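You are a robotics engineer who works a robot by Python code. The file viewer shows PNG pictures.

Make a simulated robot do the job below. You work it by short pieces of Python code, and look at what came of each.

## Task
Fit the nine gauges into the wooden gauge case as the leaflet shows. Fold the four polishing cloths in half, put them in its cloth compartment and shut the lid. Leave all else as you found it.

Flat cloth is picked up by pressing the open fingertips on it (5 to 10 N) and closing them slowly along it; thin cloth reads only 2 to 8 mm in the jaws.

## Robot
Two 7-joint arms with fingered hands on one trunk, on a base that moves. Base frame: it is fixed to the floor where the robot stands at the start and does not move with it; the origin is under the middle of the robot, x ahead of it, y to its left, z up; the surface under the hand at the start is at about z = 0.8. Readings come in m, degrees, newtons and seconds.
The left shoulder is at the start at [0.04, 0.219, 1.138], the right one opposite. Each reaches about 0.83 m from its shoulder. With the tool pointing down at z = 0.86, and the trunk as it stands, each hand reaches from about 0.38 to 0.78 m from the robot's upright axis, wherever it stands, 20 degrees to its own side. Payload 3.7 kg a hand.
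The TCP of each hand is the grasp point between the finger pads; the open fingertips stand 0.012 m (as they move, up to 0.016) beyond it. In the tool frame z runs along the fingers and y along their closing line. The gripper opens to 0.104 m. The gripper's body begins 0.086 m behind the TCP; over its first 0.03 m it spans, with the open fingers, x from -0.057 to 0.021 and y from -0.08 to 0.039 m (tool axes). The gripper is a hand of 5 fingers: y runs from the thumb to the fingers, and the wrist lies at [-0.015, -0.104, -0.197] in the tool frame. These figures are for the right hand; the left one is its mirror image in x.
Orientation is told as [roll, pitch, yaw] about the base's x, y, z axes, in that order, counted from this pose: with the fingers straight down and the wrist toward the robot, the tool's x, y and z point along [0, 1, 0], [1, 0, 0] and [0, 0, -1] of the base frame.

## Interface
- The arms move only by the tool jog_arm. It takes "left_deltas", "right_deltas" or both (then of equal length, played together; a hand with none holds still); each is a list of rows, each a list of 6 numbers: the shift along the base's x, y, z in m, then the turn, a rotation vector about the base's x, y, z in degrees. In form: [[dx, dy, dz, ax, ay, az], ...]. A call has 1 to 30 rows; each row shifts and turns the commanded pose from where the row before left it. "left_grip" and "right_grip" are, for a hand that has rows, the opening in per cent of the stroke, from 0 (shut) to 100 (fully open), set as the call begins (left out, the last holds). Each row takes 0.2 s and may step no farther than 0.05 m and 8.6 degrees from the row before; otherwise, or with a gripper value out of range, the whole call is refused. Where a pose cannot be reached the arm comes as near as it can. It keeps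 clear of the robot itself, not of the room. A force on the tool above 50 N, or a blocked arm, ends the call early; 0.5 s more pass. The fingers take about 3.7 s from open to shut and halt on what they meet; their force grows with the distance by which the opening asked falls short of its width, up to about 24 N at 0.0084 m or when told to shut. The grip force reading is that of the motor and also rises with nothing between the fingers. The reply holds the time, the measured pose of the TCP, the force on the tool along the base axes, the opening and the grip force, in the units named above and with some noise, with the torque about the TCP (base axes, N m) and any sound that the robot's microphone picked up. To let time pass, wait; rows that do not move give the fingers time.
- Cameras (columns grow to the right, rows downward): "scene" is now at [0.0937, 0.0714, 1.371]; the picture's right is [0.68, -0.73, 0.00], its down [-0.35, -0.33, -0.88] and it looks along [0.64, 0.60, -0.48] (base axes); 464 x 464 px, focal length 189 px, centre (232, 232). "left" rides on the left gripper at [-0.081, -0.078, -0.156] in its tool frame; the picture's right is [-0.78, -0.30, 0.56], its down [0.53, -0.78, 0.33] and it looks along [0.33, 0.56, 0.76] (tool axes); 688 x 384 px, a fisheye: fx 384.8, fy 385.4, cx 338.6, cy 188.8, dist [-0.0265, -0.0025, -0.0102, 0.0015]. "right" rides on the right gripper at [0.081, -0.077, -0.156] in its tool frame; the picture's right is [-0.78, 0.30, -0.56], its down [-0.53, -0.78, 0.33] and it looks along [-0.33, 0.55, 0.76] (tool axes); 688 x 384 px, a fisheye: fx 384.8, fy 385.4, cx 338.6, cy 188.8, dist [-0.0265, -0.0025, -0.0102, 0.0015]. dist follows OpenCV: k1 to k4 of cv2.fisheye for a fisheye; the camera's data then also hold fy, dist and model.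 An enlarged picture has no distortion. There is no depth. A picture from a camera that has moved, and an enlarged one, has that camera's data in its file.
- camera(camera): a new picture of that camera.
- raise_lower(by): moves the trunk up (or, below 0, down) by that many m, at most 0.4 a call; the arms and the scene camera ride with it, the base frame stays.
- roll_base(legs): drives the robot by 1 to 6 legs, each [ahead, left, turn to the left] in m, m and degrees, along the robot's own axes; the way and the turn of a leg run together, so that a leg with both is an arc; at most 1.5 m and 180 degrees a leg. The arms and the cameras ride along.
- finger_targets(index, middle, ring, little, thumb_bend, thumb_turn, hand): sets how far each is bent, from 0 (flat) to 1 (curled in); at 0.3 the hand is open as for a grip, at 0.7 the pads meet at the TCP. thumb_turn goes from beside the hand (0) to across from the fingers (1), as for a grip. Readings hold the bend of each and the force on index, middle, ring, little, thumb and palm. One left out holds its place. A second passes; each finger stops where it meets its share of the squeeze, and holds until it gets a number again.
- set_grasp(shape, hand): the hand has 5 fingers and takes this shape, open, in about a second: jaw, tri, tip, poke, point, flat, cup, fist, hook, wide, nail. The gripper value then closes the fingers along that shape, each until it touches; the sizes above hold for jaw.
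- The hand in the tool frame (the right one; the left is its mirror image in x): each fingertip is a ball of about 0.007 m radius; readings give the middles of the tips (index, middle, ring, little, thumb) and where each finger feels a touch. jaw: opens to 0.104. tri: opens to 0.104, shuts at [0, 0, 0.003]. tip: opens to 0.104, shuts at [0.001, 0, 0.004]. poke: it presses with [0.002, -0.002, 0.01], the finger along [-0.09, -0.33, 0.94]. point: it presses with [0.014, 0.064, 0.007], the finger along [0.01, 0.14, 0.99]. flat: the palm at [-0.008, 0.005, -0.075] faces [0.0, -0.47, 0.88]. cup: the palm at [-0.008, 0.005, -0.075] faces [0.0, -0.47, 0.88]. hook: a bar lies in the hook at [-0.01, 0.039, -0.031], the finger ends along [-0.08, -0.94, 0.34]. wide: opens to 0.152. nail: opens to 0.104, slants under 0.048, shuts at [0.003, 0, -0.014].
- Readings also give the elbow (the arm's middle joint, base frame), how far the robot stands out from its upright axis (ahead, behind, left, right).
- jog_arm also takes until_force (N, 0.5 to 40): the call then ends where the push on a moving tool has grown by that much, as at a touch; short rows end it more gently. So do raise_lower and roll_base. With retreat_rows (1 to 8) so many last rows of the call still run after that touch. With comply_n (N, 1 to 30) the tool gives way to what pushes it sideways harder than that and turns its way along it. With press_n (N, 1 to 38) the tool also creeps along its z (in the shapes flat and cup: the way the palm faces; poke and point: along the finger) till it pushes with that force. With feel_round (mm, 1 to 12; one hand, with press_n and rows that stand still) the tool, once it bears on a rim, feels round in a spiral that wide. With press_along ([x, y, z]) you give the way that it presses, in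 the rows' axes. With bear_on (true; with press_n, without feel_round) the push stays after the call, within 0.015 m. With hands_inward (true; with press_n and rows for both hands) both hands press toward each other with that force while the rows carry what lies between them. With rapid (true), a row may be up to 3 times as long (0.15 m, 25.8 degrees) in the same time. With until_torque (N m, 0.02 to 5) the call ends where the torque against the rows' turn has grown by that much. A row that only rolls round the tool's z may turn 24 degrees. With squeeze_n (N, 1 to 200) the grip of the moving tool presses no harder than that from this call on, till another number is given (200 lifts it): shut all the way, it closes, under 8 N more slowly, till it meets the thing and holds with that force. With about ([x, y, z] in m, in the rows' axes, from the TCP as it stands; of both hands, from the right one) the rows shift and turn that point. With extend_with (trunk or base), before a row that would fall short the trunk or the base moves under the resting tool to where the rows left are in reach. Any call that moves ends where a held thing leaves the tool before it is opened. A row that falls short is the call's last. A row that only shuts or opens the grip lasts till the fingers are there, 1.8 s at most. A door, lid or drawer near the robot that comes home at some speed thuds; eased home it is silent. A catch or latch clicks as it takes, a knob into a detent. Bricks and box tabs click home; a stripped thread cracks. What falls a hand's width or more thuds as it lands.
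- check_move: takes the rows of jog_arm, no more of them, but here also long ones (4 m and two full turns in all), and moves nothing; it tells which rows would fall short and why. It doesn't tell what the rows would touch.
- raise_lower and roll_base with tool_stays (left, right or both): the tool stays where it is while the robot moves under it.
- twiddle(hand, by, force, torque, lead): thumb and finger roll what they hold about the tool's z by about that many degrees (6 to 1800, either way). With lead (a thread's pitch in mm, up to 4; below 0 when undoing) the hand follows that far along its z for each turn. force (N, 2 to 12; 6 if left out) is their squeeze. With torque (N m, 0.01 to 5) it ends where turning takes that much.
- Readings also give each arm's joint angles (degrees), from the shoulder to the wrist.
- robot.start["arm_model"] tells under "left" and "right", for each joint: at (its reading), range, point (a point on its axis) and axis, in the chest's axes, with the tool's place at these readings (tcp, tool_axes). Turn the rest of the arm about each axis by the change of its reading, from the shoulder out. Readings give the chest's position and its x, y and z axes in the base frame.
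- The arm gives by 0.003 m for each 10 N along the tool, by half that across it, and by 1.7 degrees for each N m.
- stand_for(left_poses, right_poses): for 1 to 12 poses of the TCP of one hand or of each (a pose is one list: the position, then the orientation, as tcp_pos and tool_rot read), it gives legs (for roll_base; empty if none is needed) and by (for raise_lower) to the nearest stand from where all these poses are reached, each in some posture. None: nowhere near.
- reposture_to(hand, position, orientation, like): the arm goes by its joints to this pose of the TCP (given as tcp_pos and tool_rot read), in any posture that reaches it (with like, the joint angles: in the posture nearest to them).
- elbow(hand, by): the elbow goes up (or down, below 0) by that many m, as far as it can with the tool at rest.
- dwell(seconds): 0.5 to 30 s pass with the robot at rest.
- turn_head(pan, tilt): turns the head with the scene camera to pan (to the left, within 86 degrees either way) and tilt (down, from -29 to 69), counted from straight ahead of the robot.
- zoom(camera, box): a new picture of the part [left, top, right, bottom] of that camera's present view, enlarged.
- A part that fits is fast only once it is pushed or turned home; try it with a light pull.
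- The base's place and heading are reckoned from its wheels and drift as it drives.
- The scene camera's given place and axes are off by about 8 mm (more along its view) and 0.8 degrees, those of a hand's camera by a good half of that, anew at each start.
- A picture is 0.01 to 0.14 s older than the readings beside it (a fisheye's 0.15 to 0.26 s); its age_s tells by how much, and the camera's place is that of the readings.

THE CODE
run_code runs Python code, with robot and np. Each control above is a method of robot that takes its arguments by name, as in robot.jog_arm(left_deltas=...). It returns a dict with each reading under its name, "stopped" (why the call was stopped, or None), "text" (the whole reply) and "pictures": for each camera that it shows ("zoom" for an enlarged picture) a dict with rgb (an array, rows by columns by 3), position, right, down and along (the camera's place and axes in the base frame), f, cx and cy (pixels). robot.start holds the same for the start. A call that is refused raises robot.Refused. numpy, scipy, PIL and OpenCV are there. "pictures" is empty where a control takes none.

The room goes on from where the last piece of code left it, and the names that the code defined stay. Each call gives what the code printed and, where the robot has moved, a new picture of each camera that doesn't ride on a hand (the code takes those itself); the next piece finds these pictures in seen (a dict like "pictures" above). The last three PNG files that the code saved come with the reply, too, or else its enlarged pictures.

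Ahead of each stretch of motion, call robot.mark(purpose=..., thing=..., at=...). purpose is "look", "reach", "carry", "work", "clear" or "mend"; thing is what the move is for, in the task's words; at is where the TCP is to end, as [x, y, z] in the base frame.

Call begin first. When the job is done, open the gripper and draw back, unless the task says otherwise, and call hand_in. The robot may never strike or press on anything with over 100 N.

Request:
begin()

```text
The code runs in /workdir/runs/start0.
time_s: 0.0
left_tcp_pos: [0.3159, 0.4122, 1.1515]
left_tool_rot: [0.3, -0.2, 0.0]
left_wrist_force: [0.0, 0.0, 0.0]
left_torque: [0.0, 0.0, 0.0]
left_width: 0.1036
left_grasp_force: 0.1
left_shape: jaw
left_bend: [0.3, 0.3, 0.3, 0.3, 0.3, 0.97]
left_finger forces: [0.0, 0.0, 0.1, 0.0, 0.0, 0.0]
left_fingertips: [[-0.0059, 0.0582, 0.0033], [0.0109, 0.0595, 0.0041], [0.0277, 0.0601, -0.0005], [0.043, 0.0567, -0.0184], [0.0003, -0.0591, 0.0024]]
left_joint angles: [52.2, 111.9, -16.4, 120.1, 107.9, -79.4, 22.2]
left_elbow: [-0.0382, 0.516, 1.223]
right_tcp_pos: [0.4207, 0.0594, 1.217]
right_tool_rot: [-0.3, 0.0, 0.4]
right_wrist_force: [0.0, 0.0, 0.0]
right_torque: [0.0, 0.0, 0.0]
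right_width: 0.1036
right_grasp_force: 0.1
right_shape: jaw
right_bend: [0.3, 0.3, 0.3, 0.3, 0.3, 0.97]
right_finger forces: [0.1, 0.0, 0.1, 0.0, 0.0, 0.1]
right_fingertips: [[0.0063, 0.0585, 0.0026], [-0.0109, 0.0586, 0.0044], [-0.029, 0.0585, 0.0002], [-0.0431, 0.0569, -0.0187], [0.0, -0.0592, 0.0021]]
right_joint angles: [146.3, 6.4, -104.0, 87.1, -69.9, 79.8, -103.9]
right_elbow: [0.22, -0.2351, 1.399]
trunk travel left (down, up): [-0.375, 0.096]
robot x, y, heading: [0.0028, -0.0003, -0.1]
stands out: [0.5, 0.36, 0.59, 0.3]
chest position: [0.0003, 0.0026, 1.1373]
chest axes: [[1.0, 0.0, -0.0004], [0.0, 1.0, -0.0022], [0.0004, 0.0022, 1.0]]
head pan, tilt: [43.1, 28.6]
at 0 s; pictures: scene
```

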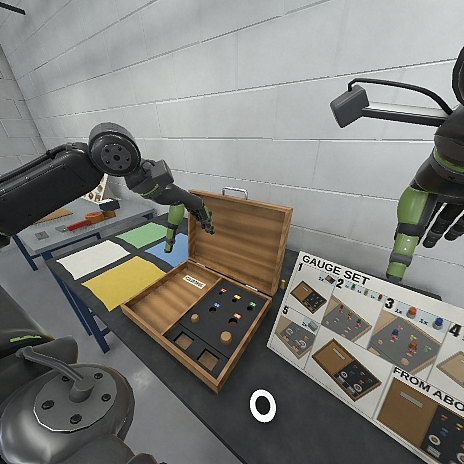

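```python
import PIL.Image as I, cv2, json
print(robot.start.keys())
print({k:v for k,v in robot.start['pictures']['scene'].items() if k!='rgb'})
print(robot.start['arm_model'])
def save(p,name,scale=1):
    a=p['rgb'] if isinstance(p,dict) else p
    im=I.fromarray(a.astype(np.uint8))
    if scale!=1: im=im.resize((int(im.width*scale),int(im.height*scale)),I.LANCZOS)
    im.save(name)
r=robot.zoom(camera='scene',box=[264,240,464,440]); save(r['pictures']['zoom'],'a.png'); print(r['text'],r['pictures']['zoom']['rgb'].shape)
r=robot.zoom(camera='scene',box=[110,190,310,390]); save(r['pictures']['zoom'],'b.png')
r=robot.camera(camera='right'); save(r['pictures']['right'],'c.png')
```

```text
dict_keys(['stopped', 'text', 'time_s', 'left_tcp_pos', 'left_tool_rot', 'left_wrist_force', 'left_torque', 'left_width', 'left_grasp_force', 'left_shape', 'left_bend', 'left_finger forces', 'left_fingertips', 'left_joint angles', 'left_elbow', 'right_tcp_pos', 'right_tool_rot', 'right_wrist_force', 'right_torque', 'right_width', 'right_grasp_force', 'right_shape', 'right_bend', 'right_finger forces', 'right_fingertips', 'right_joint angles', 'right_elbow', 'trunk travel left (down, up)', 'robot x, y, heading', 'stands out', 'chest position', 'chest axes', 'head pan, tilt', 'pictures', 'arm_model'])
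{'position': array([0.0937, 0.0714, 1.371 ]), 'right': array([ 0.683 , -0.7305,  0.0013]), 'down': array([-0.35  , -0.3288, -0.8771]), 'along': array([ 0.6411,  0.5986, -0.4802]), 'f': 188.7, 'cx': 232.0, 'cy': 232.0, 'age_s': 0.045}
{'left': {'at': [52.16, 111.92, -16.43, 120.1, 107.94, -79.36, 22.2], 'range': [[-66.0, 170.0], [-23.0, 147.0], [-147.0, 147.0], [2.0, 144.0], [-164.0, 164.0], [-115.0, 115.0], [-172.0, 172.0]], 'point': [[0.0396, 0.1482, 0.0009], [0.0396, 0.2167, 0.0011], [0.0115, 0.3049, 0.023], [-0.038, 0.5129, 0.0863], [0.0432, 0.4948, 0.1338], [0.2096, 0.4202, 0.2136], [0.243, 0.4207, 0.1698]], 'axis': [[0.0, -1.0, -0.0022], [0.6132, -0.0017, 0.79], [0.2949, -0.9272, -0.2309], [0.5294, 0.3597, -0.7683], [-0.8361, 0.3747, -0.4007], [-0.2999, -0.9238, -0.2382], [-0.6058, -0.0084, 0.7956]], 'slides': [False, False, False, False, False, False, False], 'tcp': [0.3151, 0.4073, 0.0167], 'tool_axes': [[-0.0007, 0.9999, 0.01], [1.0, 0.0007, 0.005], [0.005, 0.0101, -0.9999]]}, 'right': {'at': [146.25, 6.44, -104.02, 87.08, -69.93, 79.77, -103.89], 'range': [[-66.0, 170.0], [-23.0, 147.0], [-147.0, 147.0], [2.0, 144.0], [-164.0, 164.0], [-115.0, 115.0], [-172.0, 172.0]], 'point': [[0.0396, -0.1531, 0.0003], [0.0396, -0.2216, 0.0001], [0.0921, -0.2324, 0.0787], [0.2199, -0.2385, 0.2614], [0.2578, -0.152, 0.2779], [0.3154, 0.0385, 0.278], [0.3485, 0.0387, 0.234]], 'axis': [[0.0, -1.0, -0.0022], [0.8317, 0.0012, -0.5552], [0.5517, -0.114, 0.8262], [-0.7918, 0.2396, 0.5618], [0.2898, 0.9571, 0.0002], [-0.7767, 0.2353, -0.5842], [0.6018, 0.0036, -0.7986]], 'slides': [False, False, False, False, False, False, False], 'tcp': [0.4198, 0.0541, 0.0807], 'tool_axes': [[-0.0061, 1.0, -0.0001], [1.0, 0.0061, 0.0], [0.0, -0.0001, -1.0]]}}
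2.32 times; it has an f, cx and cy of its own (464, 464, 3)
at 0 s; pictures: a.png, b.png, c.png
```

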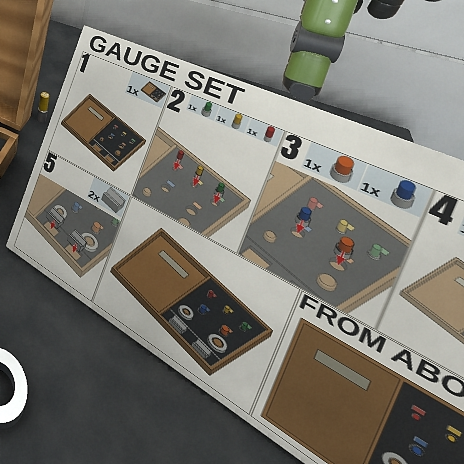

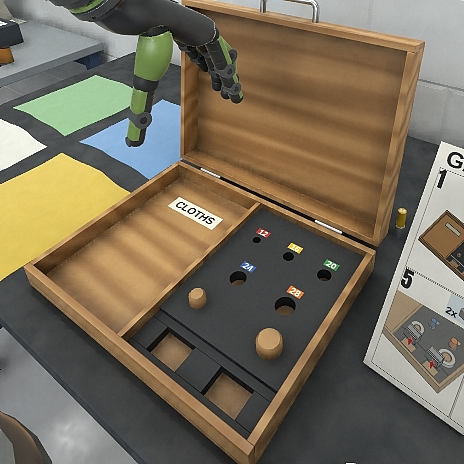

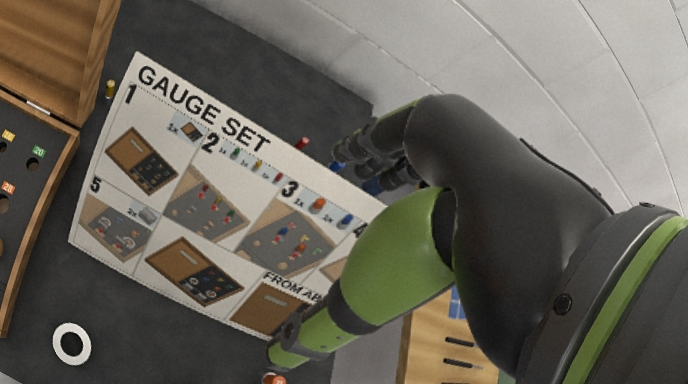

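```python
r=robot.camera(camera='left'); save(r['pictures']['left'],'c.png')
robot.mark(purpose='look',thing='leaflet and gauges',at=[0.42,0.06,1.217])
r=robot.turn_head(pan=0,tilt=40); print(r['text'])
r=robot.camera(camera='scene'); S1=r['pictures']['scene']; save(S1,'a.png',2)
print({k:v for k,v in S1.items() if k!='rgb'})
```

```text
time_s: 1.5
left_tcp_pos: [0.3162, 0.4121, 1.1512]
left_tool_rot: [0.3, -0.2, 0.0]
left_wrist_force: [0.1, -0.1, -0.1]
left_torque: [0.01, 0.0, 0.0]
left_width: 0.1036
left_grasp_force: 0.1
left_shape: jaw
left_bend: [0.3, 0.3, 0.3, 0.3, 0.3, 0.97]
left_finger forces: [0.0, 0.0, 0.0, 0.0, 0.0, 0.0]
left_fingertips: [[-0.0059, 0.0582, 0.0033], [0.0109, 0.0595, 0.0041], [0.0277, 0.0601, -0.0005], [0.043, 0.0567, -0.0184], [0.0003, -0.0591, 0.0024]]
left_joint angles: [52.1, 111.9, -16.5, 120.1, 107.9, -79.3, 22.2]
left_elbow: [-0.0369, 0.516, 1.2219]
right_tcp_pos: [0.4211, 0.0593, 1.2173]
right_tool_rot: [-0.3, 0.1, 0.4]
right_wrist_force: [-0.1, 0.0, 0.0]
right_torque: [0.0, -0.01, 0.01]
right_width: 0.1036
right_grasp_force: 0.0
right_shape: jaw
right_bend: [0.3, 0.3, 0.3, 0.3, 0.3, 0.97]
right_finger forces: [0.1, 0.0, 0.1, 0.0, 0.0, 0.0]
right_fingertips: [[0.0063, 0.0585, 0.0026], [-0.0109, 0.0586, 0.0044], [-0.029, 0.0585, 0.0002], [-0.0431, 0.0569, -0.0187], [0.0, -0.0592, 0.0021]]
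right_joint angles: [146.2, 6.4, -104.0, 86.9, -69.9, 79.8, -104.0]
right_elbow: [0.221, -0.2349, 1.399]
trunk travel left (down, up): [-0.375, 0.096]
robot x, y, heading: [0.0028, -0.0003, -0.1]
stands out: [0.5, 0.36, 0.59, 0.3]
chest position: [0.0003, 0.0025, 1.1373]
chest axes: [[1.0, 0.0, -0.0004], [0.0, 1.0, -0.0021], [0.0004, 0.0021, 1.0]]
head pan, tilt: [0.1, 39.9]
{'position': array([0.1136, 0.003 , 1.352 ]), 'right': array([ 0.0016, -1.    ,  0.0021]), 'down': array([-0.6422, -0.0026, -0.7665]), 'along': array([ 7.665e-01, -2.000e-04, -6.422e-01]), 'f': 188.7, 'cx': 232.0, 'cy': 232.0, 'age_s': 0.043}
at 2 s; pictures: scene, c.png, a.png
```

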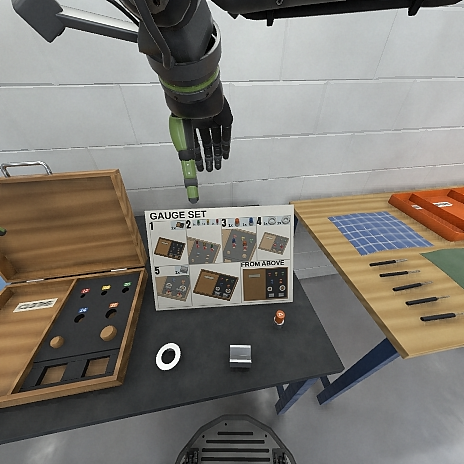

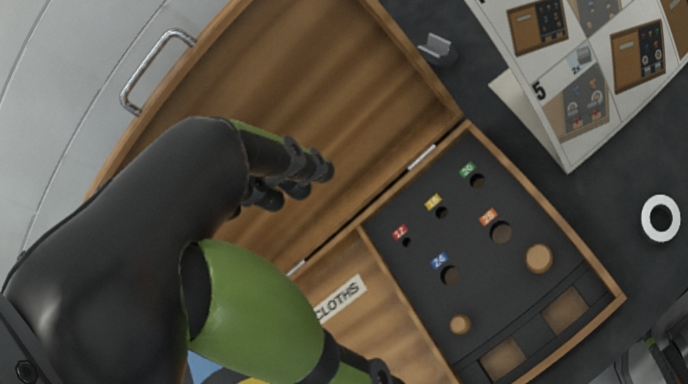

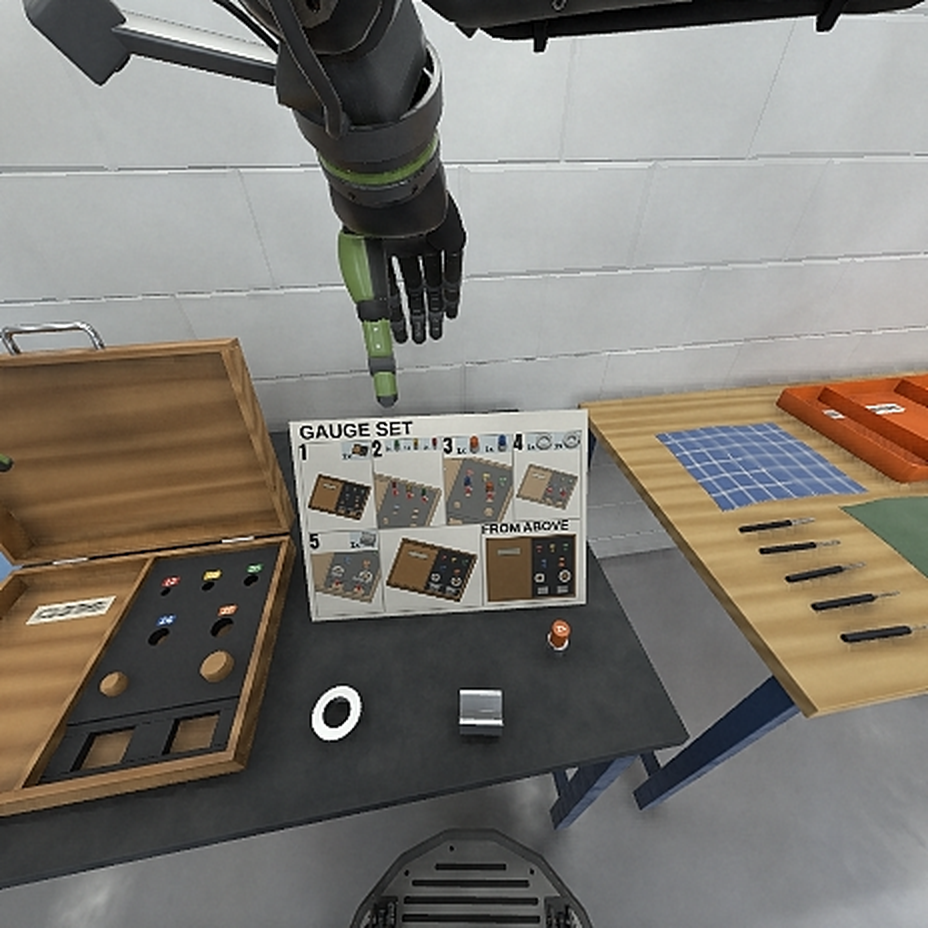

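```python
def Z(box,name,cam='scene',scale=2):
    r=robot.zoom(camera=cam,box=list(box)); p=r['pictures']['zoom']; save(p,name,scale); return p
Z([140,200,225,285],'a.png');Z([215,200,300,285],'b.png');Z([145,250,225,330],'c.png')
```

```text
at 2 s; pictures: a.png, b.png, c.png
```

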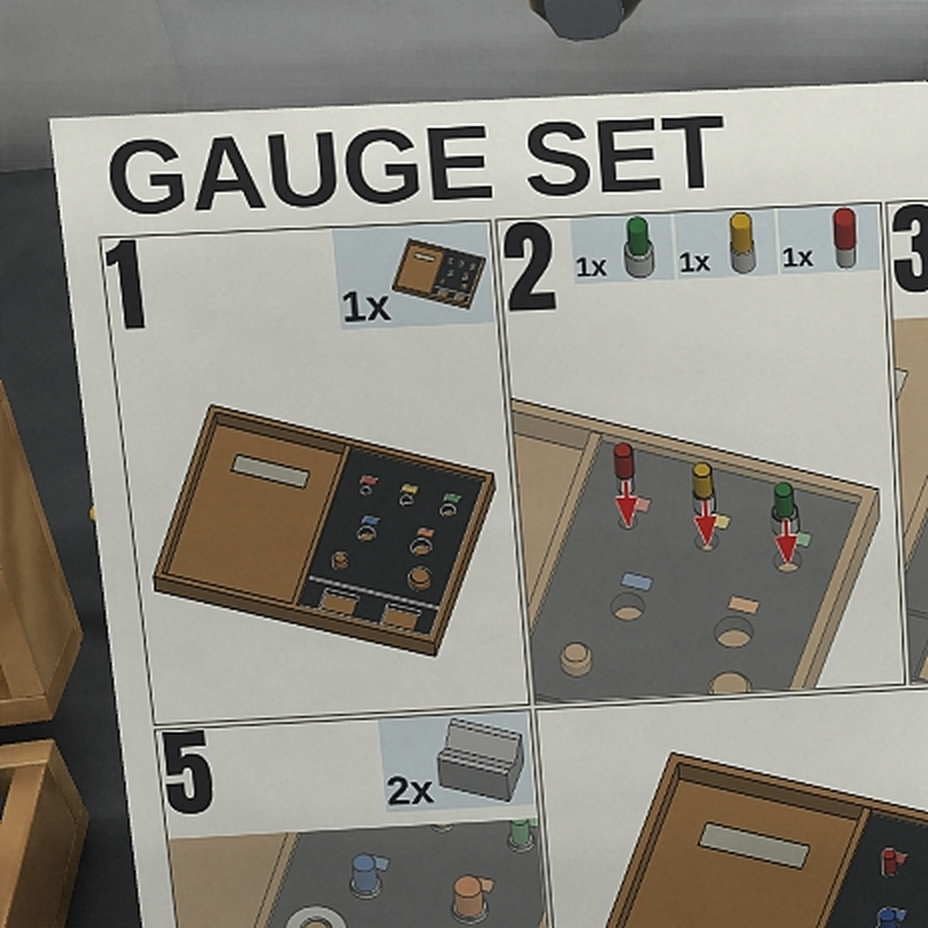

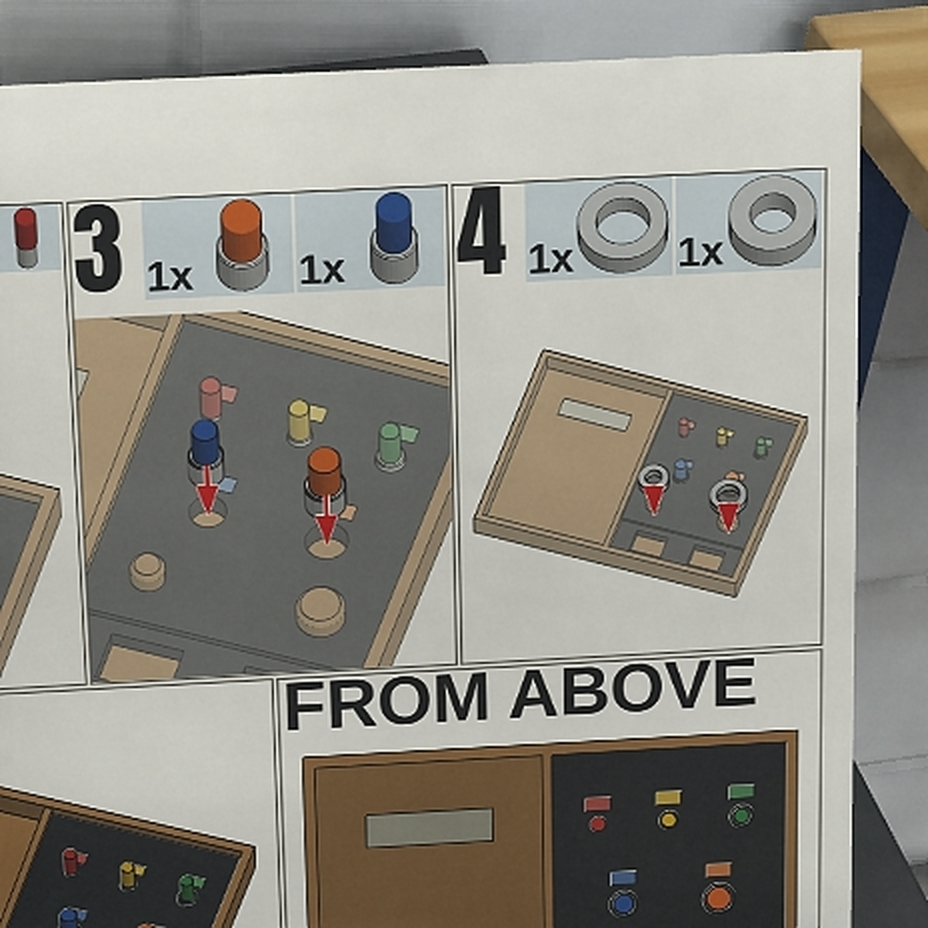

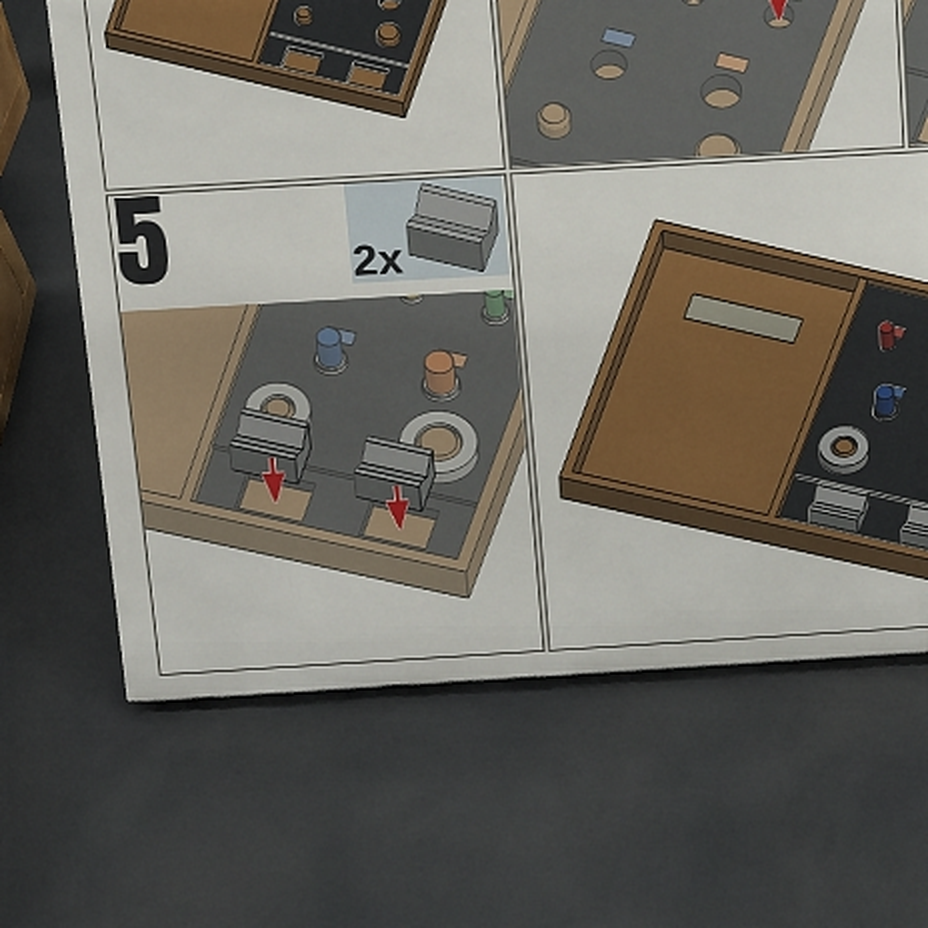

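```python
Z([230,245,300,315],'a.png');Z([215,300,300,385],'b.png');Z([135,320,205,390],'c.png')
```

```text
at 2 s; pictures: a.png, b.png, c.png
```

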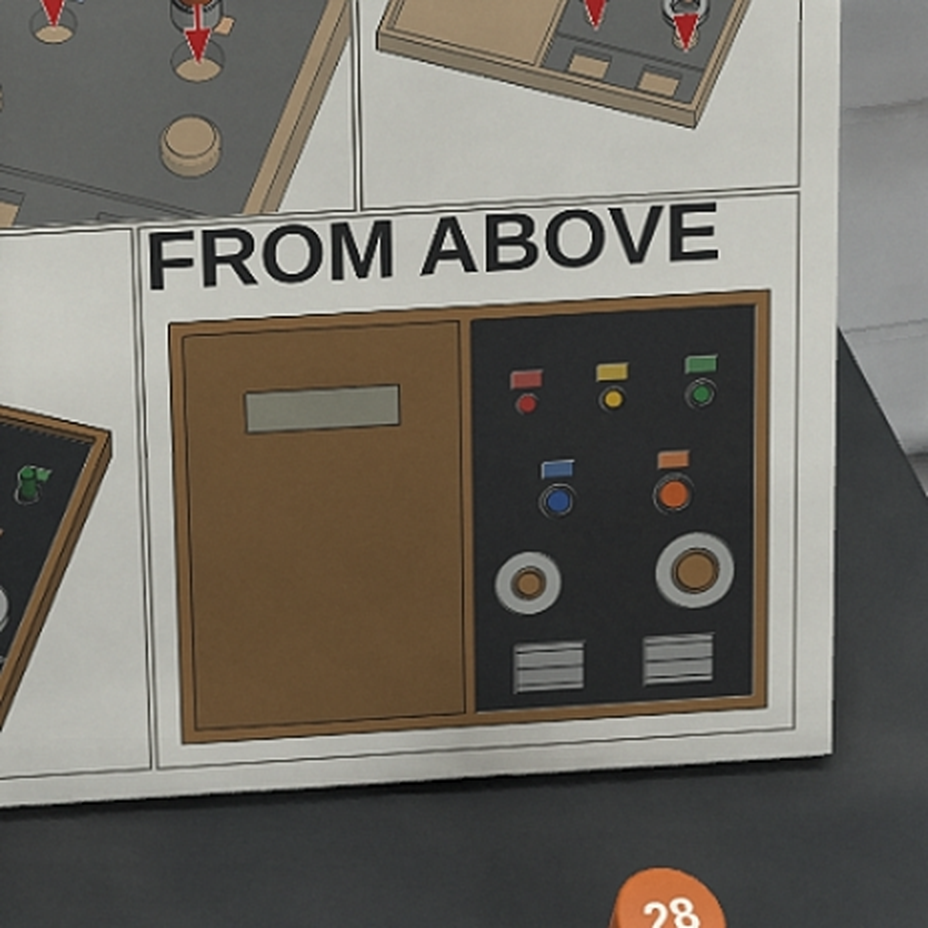

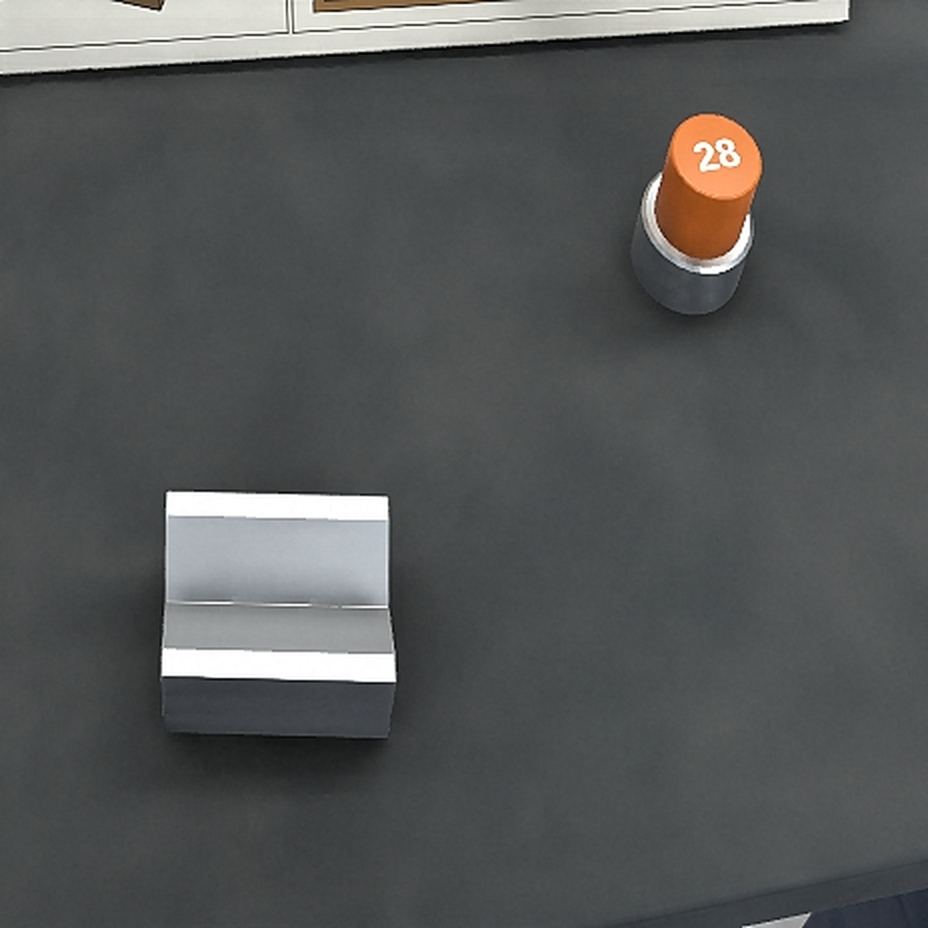

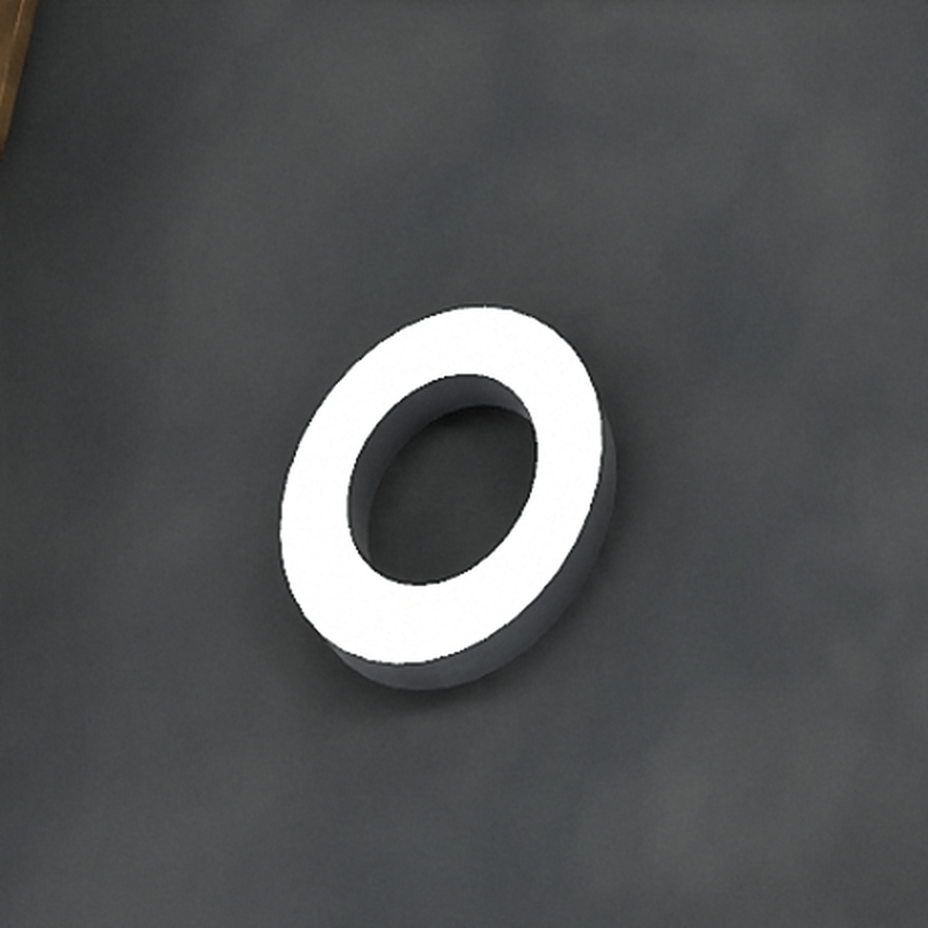

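```python
from scipy.spatial.transform import Rotation as Rot
np.set_printoptions(precision=4,suppress=True,linewidth=160)
def ray(p,u,v):
    fx=p['f']; fy=p.get('fy',fx)
    x=(u-p['cx'])/fx; y=(v-p['cy'])/fy
    if p.get('dist') is not None and 'fish' in str(p.get('model','')):
        k=p['dist']; td=np.hypot(x,y); t=td
        for _ in range(20):
            t=td/(1+k[0]*t**2+k[1]*t**4+k[2]*t**6+k[3]*t**8)
        d=np.array([x/td*np.sin(t),y/td*np.sin(t),np.cos(t)]) if td>1e-9 else np.array([0,0,1.])
    else: d=np.array([x,y,1.])
    w=d[0]*np.array(p['right'])+d[1]*np.array(p['down'])+d[2]*np.array(p['along'])
    return np.array(p['position']),w/np.linalg.norm(w)
def onz(p,u,v,z,s=1):
    if s!=1: u=(u+.5)/s-.5; v=(v+.5)/s-.5
    o,d=ray(p,u,v); return o+d*(z-o[2])/d[2]
def proj(p,P):
    q=np.array(P)-np.array(p['position'])
    x,y,z=q@np.array(p['right']),q@np.array(p['down']),q@np.array(p['along'])
    if p.get('dist') is not None and 'fish' in str(p.get('model','')):
        k=p['dist']; r=np.hypot(x,y); t=np.arctan2(r,z); td=t*(1+k[0]*t**2+k[1]*t**4+k[2]*t**6+k[3]*t**8)
        return np.array([p['cx']+p['f']*td*x/r,p['cy']+p.get('fy',p['f'])*td*y/r])
    return np.array([p['cx']+p['f']*x/z,p['cy']+p.get('fy',p['f'])*y/z])
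def tri(rays):
    A=np.zeros((3,3));b=np.zeros(3)
    for o,d in rays:
        M=np.eye(3)-np.outer(d,d);A+=M;b+=M@o
    P=np.linalg.solve(A,b)
    return P,[round(float(np.linalg.norm(np.cross(P-o,d))),4) for o,d in rays]
def meta(p): return {k:v for k,v in p.items() if k!='rgb'}
R0=robot.camera(camera='right')['pictures']['right']; L0=robot.camera(camera='left')['pictures']['left']
print(meta(R0))
Rz1=Z([70,0,400,200],'a.png','right',1.5); print(meta(Rz1),Rz1['rgb'].shape)
Lz1=Z([340,0,688,200],'b.png','left',1.5)
Sz1=Z([0,240,160,400],'c.png')
for n,(u,v) in dict(ring=(168,357),vb=(240,357),orange=(279,321),corner=(344,370),edgeL=(0,443),leafL=(156,310),leafR=(293,302),casecorner=(122,383)).items(): print(n,onz(S1,u,v,0.8))
```

```text
{'position': array([0.3439, 0.1414, 1.373 ]), 'right': array([ 0.3005, -0.7712,  0.5612]), 'down': array([-0.7742, -0.5409, -0.3286]), 'along': array([ 0.557 , -0.3357, -0.7596]), 'f': 384.8, 'cx': 338.6, 'cy': 188.8, 'fy': 385.4, 'dist': array([-0.0265, -0.0025, -0.0102,  0.0015]), 'model': 'fisheye', 'age_s': 0.199}
{'position': array([0.3439, 0.1414, 1.373 ]), 'right': array([ 0.3005, -0.7712,  0.5612]), 'down': array([-0.7742, -0.5409, -0.3286]), 'along': array([ 0.557 , -0.3357, -0.7596]), 'f': 594.3, 'cx': 582.7, 'cy': 537.9, 'age_s': 0.199} (688, 688, 3)
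ring [0.277  0.1648 0.8   ]
vb [ 0.2774 -0.0183  0.8   ]
orange [ 0.3689 -0.1348  0.8   ]
corner [ 0.2504 -0.2706  0.8   ]
edgeL [0.1307 0.4537 0.8   ]
leafL [0.4014 0.2339 0.8   ]
leafR [ 0.4289 -0.1904  0.8   ]
casecorner [0.2241 0.258  0.8   ]
at 2 s; pictures: a.png, b.png, c.png
```

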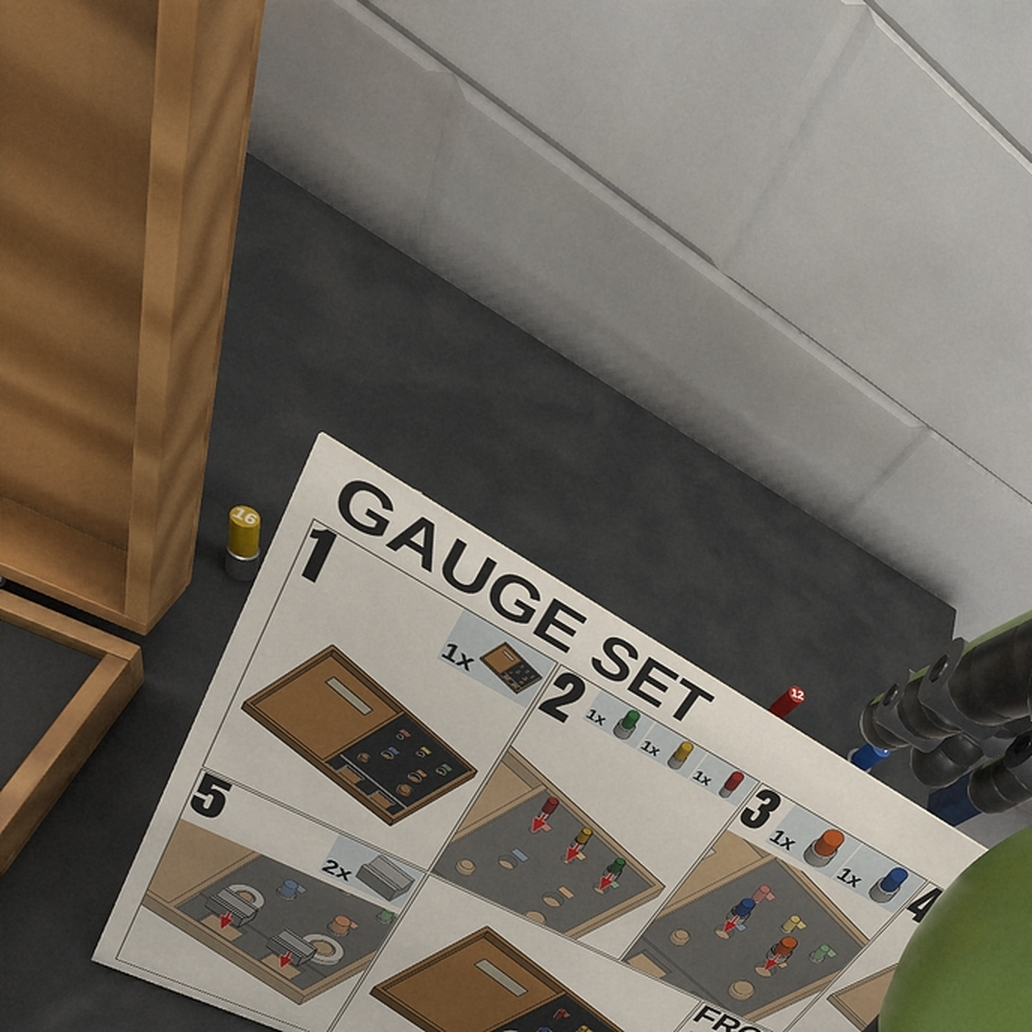

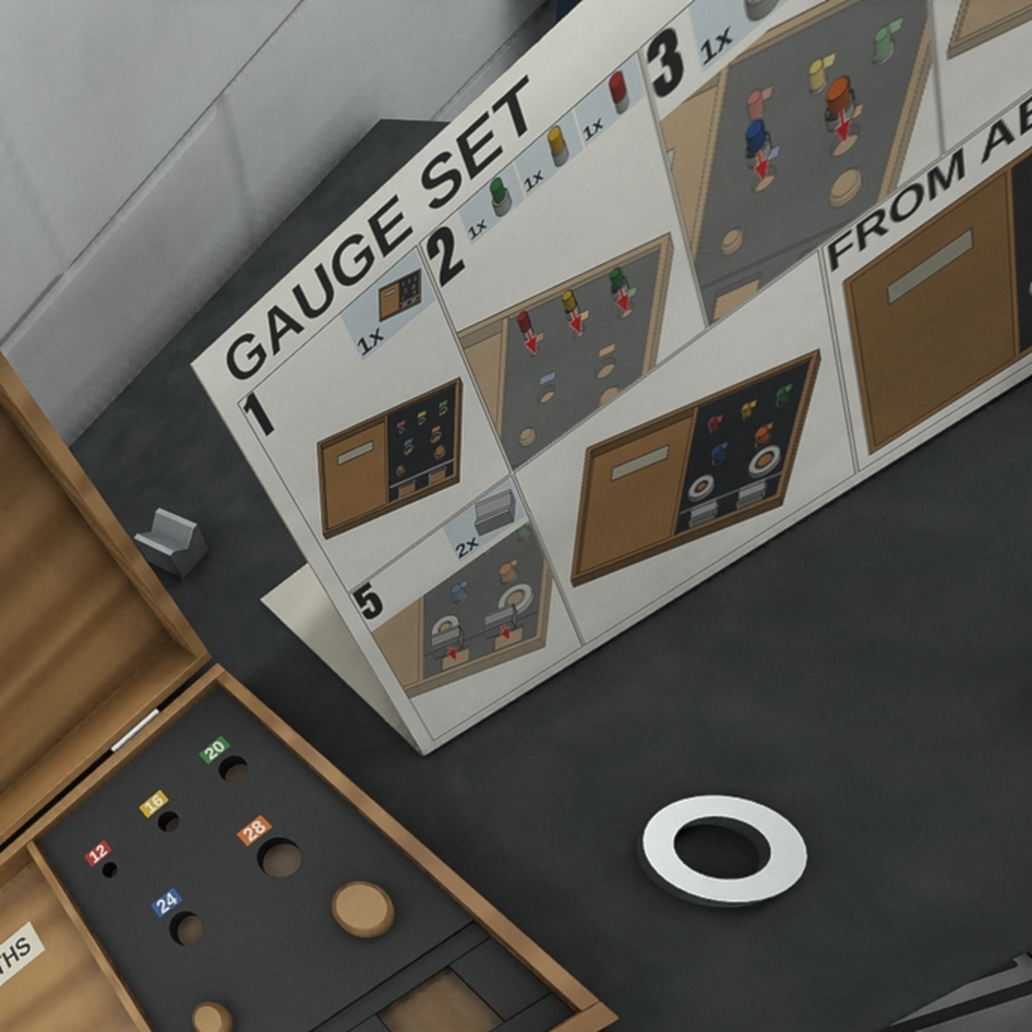

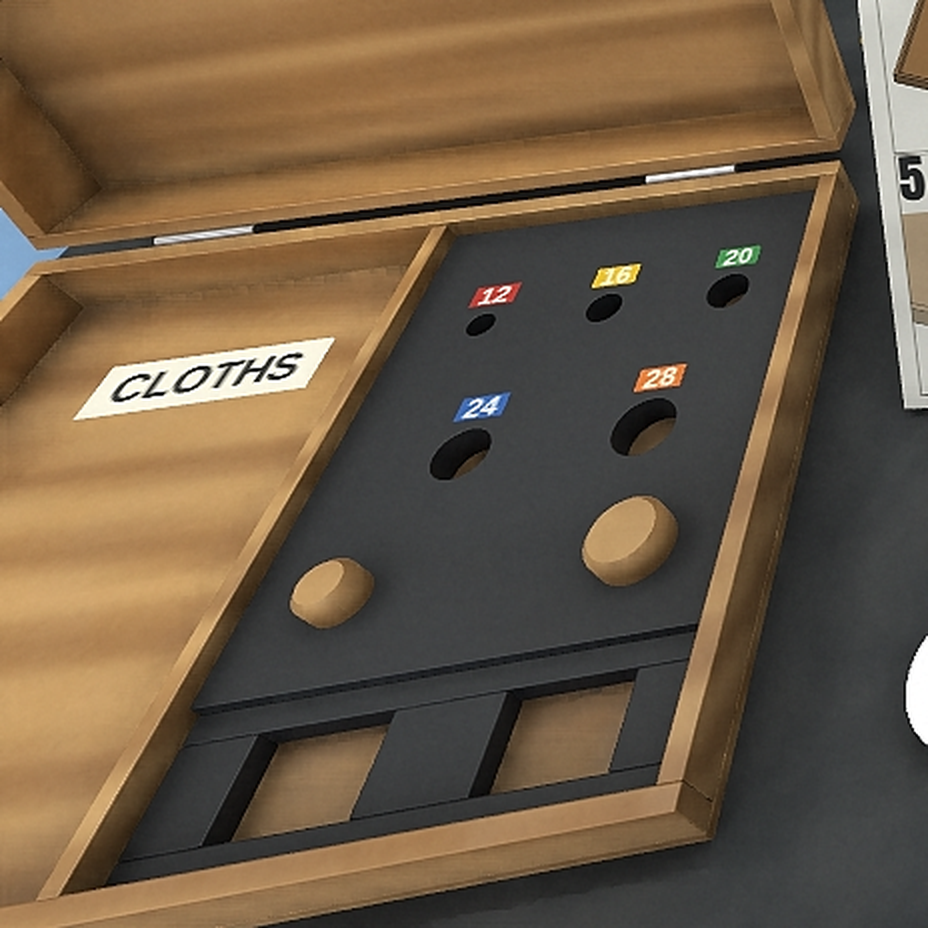

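```python
def rs(p,u,v,s): return ray(p,(u+.5)/s-.5,(v+.5)/s-.5)
S0=robot.start['pictures']['scene']
# leaflet lower left corner
print('leaf LL',tri([rs(Rz1,92,960,1.5),rs(Lz1,425,755,1.5),rs(Sz1,904,408,2)]))
print('leaf UL',tri([rs(Rz1,320,433,1.5),rs(Lz1,192,363,1.5),ray(S1,144.6,210.5)]))
print('case back right top',tri([rs(Rz1,142,645,1.5),rs(Lz1,219,665,1.5),rs(Sz1,839,160,2)]))
print('hole20',tri([rs(Lz1,233,768,1.5),rs(Sz1,727,291,2)]))
print('hole16',tri([rs(Lz1,169,821,1.5),rs(Sz1,604,308,2)]))
print('hole12',tri([rs(Lz1,109,870,1.5),rs(Sz1,481,324,2)]))
print('hole24',tri([rs(Lz1,186,929,1.5),rs(Sz1,460,454,2)]))
print('hole28',tri([rs(Lz1,279,857,1.5),rs(Sz1,643,427,2)]))
print('ring',tri([rs(Lz1,723,848,1.5),ray(S1,168.2,356.3),ray(R0,72,343)]))
for z in (0.78,0.8):
  print('yellow',onz(Rz1,240,570,z,1.5),'red top',onz(Rz1,797,694,z+.05,1.5),'blue',onz(Rz1,875,752,z+.05,1.5),'V',onz(Lz1,175,560,z,1.5))
  print('table far right corner',onz(Rz1,955,607,z,1.5),onz(Lz1,381,120,z,1.5), 'far edge',onz(Rz1,248,153,z,1.5),onz(Lz1,70,447,z,1.5))
  print('foot',onz(Lz1,261,599,z,1.5))
```

```text
leaf LL (array([0.4102, 0.2402, 0.7975]), [0.011, 0.0075, 0.0081])
leaf UL (array([0.5562, 0.2484, 1.0704]), [0.0083, 0.0069, 0.0103])
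case back right top (array([0.5508, 0.3161, 0.831 ]), [0.01, 0.0069, 0.0088])
hole20 (array([0.4682, 0.3489, 0.8137]), [0.0061, 0.0061])
hole16 (array([0.46  , 0.4161, 0.8083]), [0.0055, 0.0055])
hole12 (array([0.4534, 0.485 , 0.8007]), [0.0046, 0.0046])
hole24 (array([0.3758, 0.4457, 0.807 ]), [0.0034, 0.0034])
hole28 (array([0.3879, 0.3565, 0.8139]), [0.0046, 0.0046])
ring (array([0.2839, 0.1653, 0.8078]), [0.0088, 0.0077, 0.0131])
yellow [0.6478 0.3389 0.78  ] red top [ 0.7896 -0.0004  0.83  ] blue [ 0.7886 -0.0812  0.83  ] V [0.7319 0.2818 0.78  ]
table far right corner [ 1.0517 -0.1239  0.78  ] [ 1.0819 -0.1681  0.78  ] far edge [0.9377 0.5332 0.78  ] [1.007 0.297 0.78 ]
foot [0.6253 0.2442 0.78  ]
yellow [0.6375 0.3323 0.8   ] red top [0.7732 0.0048 0.85  ] blue [ 0.7722 -0.073   0.85  ] V [0.7131 0.2836 0.8   ]
table far right corner [ 1.0278 -0.1149  0.8   ] [ 1.0498 -0.1492  0.8   ] far edge [0.9176 0.5199 0.8   ] [0.9777 0.2983 0.8   ]
foot [0.6105 0.2474 0.8   ]
at 2 s; pictures: none, as the robot has not moved
```

```python
import time
robot.mark(purpose='look',thing='gauges behind the leaflet',at=[0.42,0.06,1.31])
r=robot.raise_lower(by=0.095); print(r['text'])
r=robot.turn_head(pan=20,tilt=60)
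S2=robot.camera(camera='scene')['pictures']['scene']; save(S2,'a.png',2)
R2=robot.camera(camera='right')['pictures']['right']; save(R2,'b.png',1.5)
L2=robot.camera(camera='left')['pictures']['left']; save(L2,'c.png',1.5)
```

```text
time_s: 3.2
left_tcp_pos: [0.3164, 0.4127, 1.2453]
left_tool_rot: [0.3, -0.2, 0.0]
left_wrist_force: [-0.4, -0.2, 0.0]
left_torque: [0.03, -0.05, 0.02]
left_width: 0.1036
left_grasp_force: 0.0
left_shape: jaw
left_bend: [0.3, 0.3, 0.3, 0.3, 0.3, 0.97]
left_finger forces: [0.0, 0.1, 0.1, 0.0, 0.0, 0.1]
left_fingertips: [[-0.0059, 0.0582, 0.0033], [0.0109, 0.0595, 0.0041], [0.0277, 0.0601, -0.0005], [0.043, 0.0567, -0.0184], [0.0003, -0.0591, 0.0024]]
left_joint angles: [52.3, 112.0, -16.7, 120.1, 108.0, -79.3, 22.2]
left_elbow: [-0.0379, 0.5151, 1.317]
right_tcp_pos: [0.4219, 0.0589, 1.3104]
right_tool_rot: [-0.3, 0.1, 0.3]
right_wrist_force: [-0.1, -0.1, 0.1]
right_torque: [0.02, 0.0, 0.02]
right_width: 0.1036
right_grasp_force: 0.0
right_shape: jaw
right_bend: [0.3, 0.3, 0.3, 0.3, 0.3, 0.97]
right_finger forces: [0.0, 0.0, 0.1, 0.0, 0.0, 0.1]
right_fingertips: [[0.0063, 0.0585, 0.0026], [-0.0109, 0.0586, 0.0044], [-0.029, 0.0585, 0.0002], [-0.0431, 0.0569, -0.0187], [0.0, -0.0592, 0.0021]]
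right_joint angles: [146.3, 6.5, -104.2, 87.2, -69.9, 79.7, -103.9]
right_elbow: [0.22, -0.2359, 1.4942]
trunk travel left (down, up): [-0.47, 0.001]
robot x, y, heading: [0.0028, -0.0003, -0.1]
stands out: [0.5, 0.29, 0.59, 0.3]
chest position: [0.0013, 0.0029, 1.2318]
chest axes: [[1.0, 0.0, -0.001], [0.0, 1.0, -0.0022], [0.001, 0.0022, 1.0]]
head pan, tilt: [0.1, 39.9]
at 4 s; pictures: scene, a.png, b.png, c.png
```

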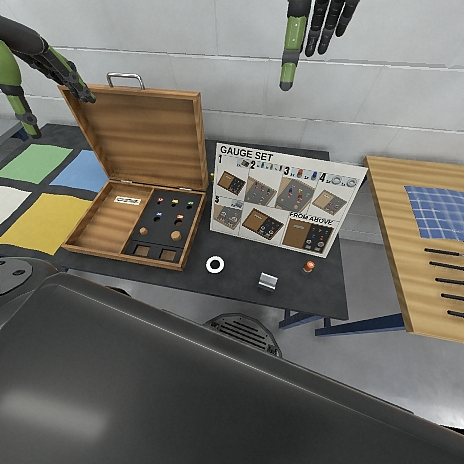

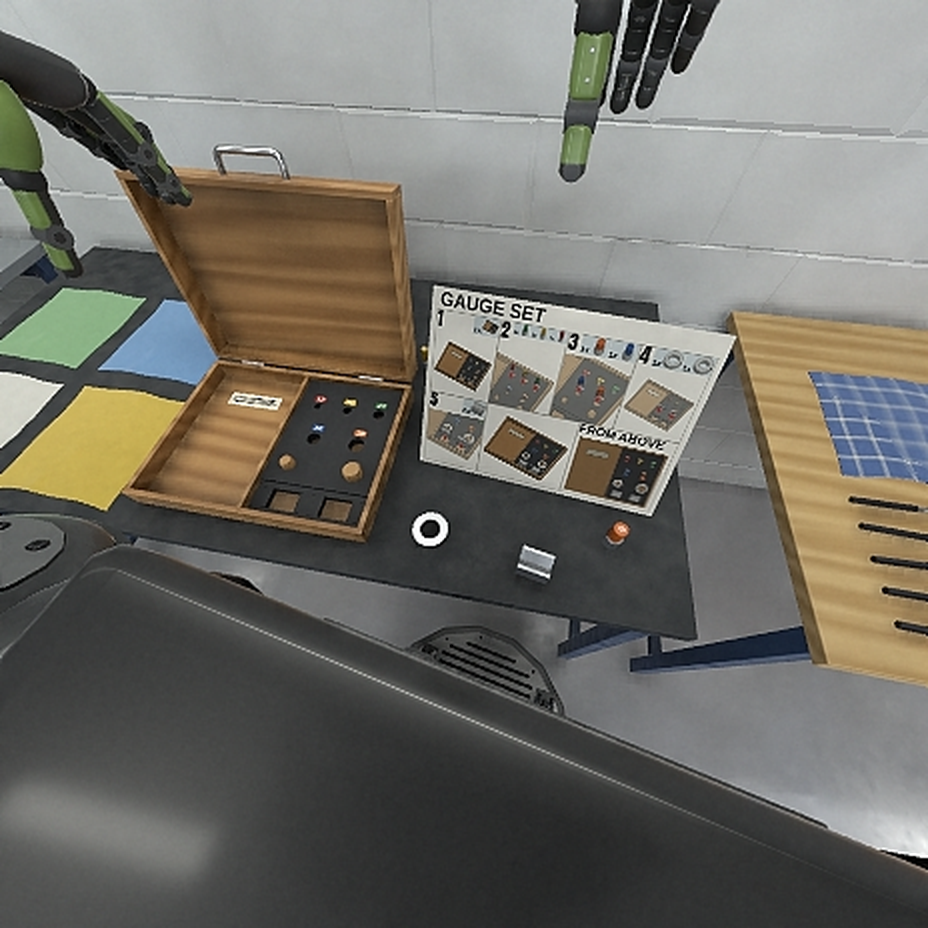

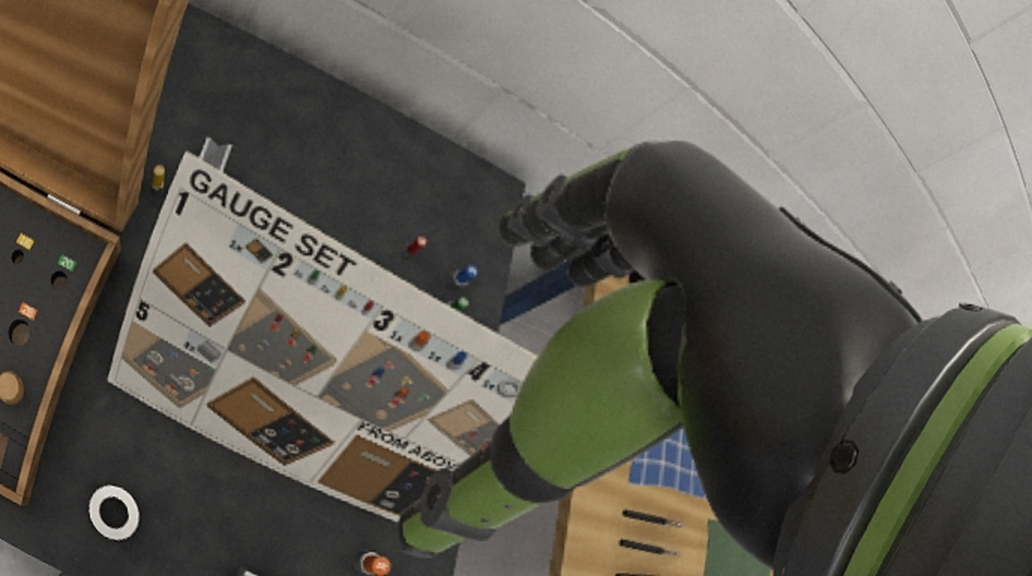

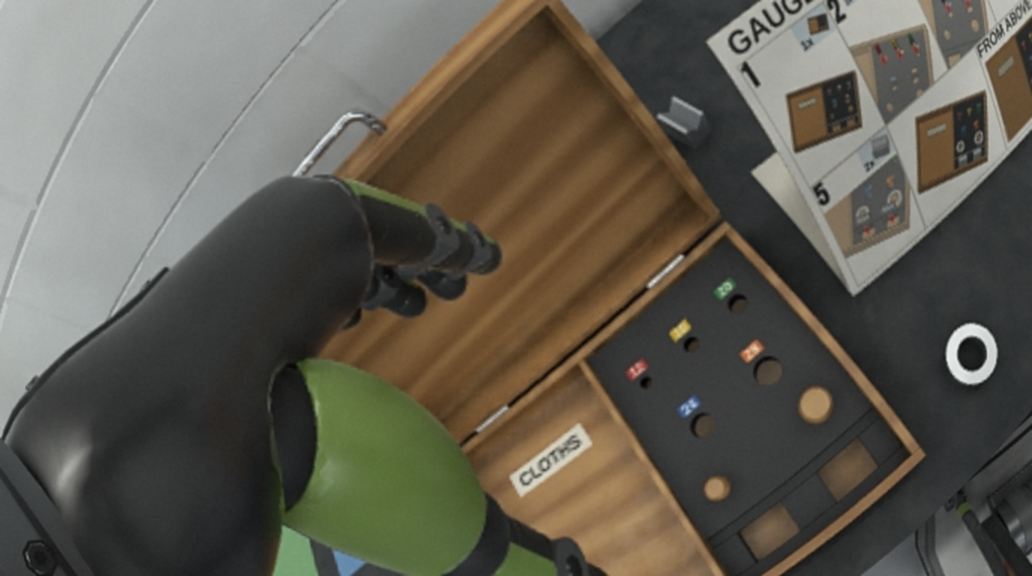

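```python
Rz2=Z([60,0,360,300],'a.png','right',1.5)
Sz2=Z([50,60,230,240],'b.png')
Sz3=Z([190,120,380,310],'c.png')
```

```text
at 4 s; pictures: a.png, b.png, c.png
```

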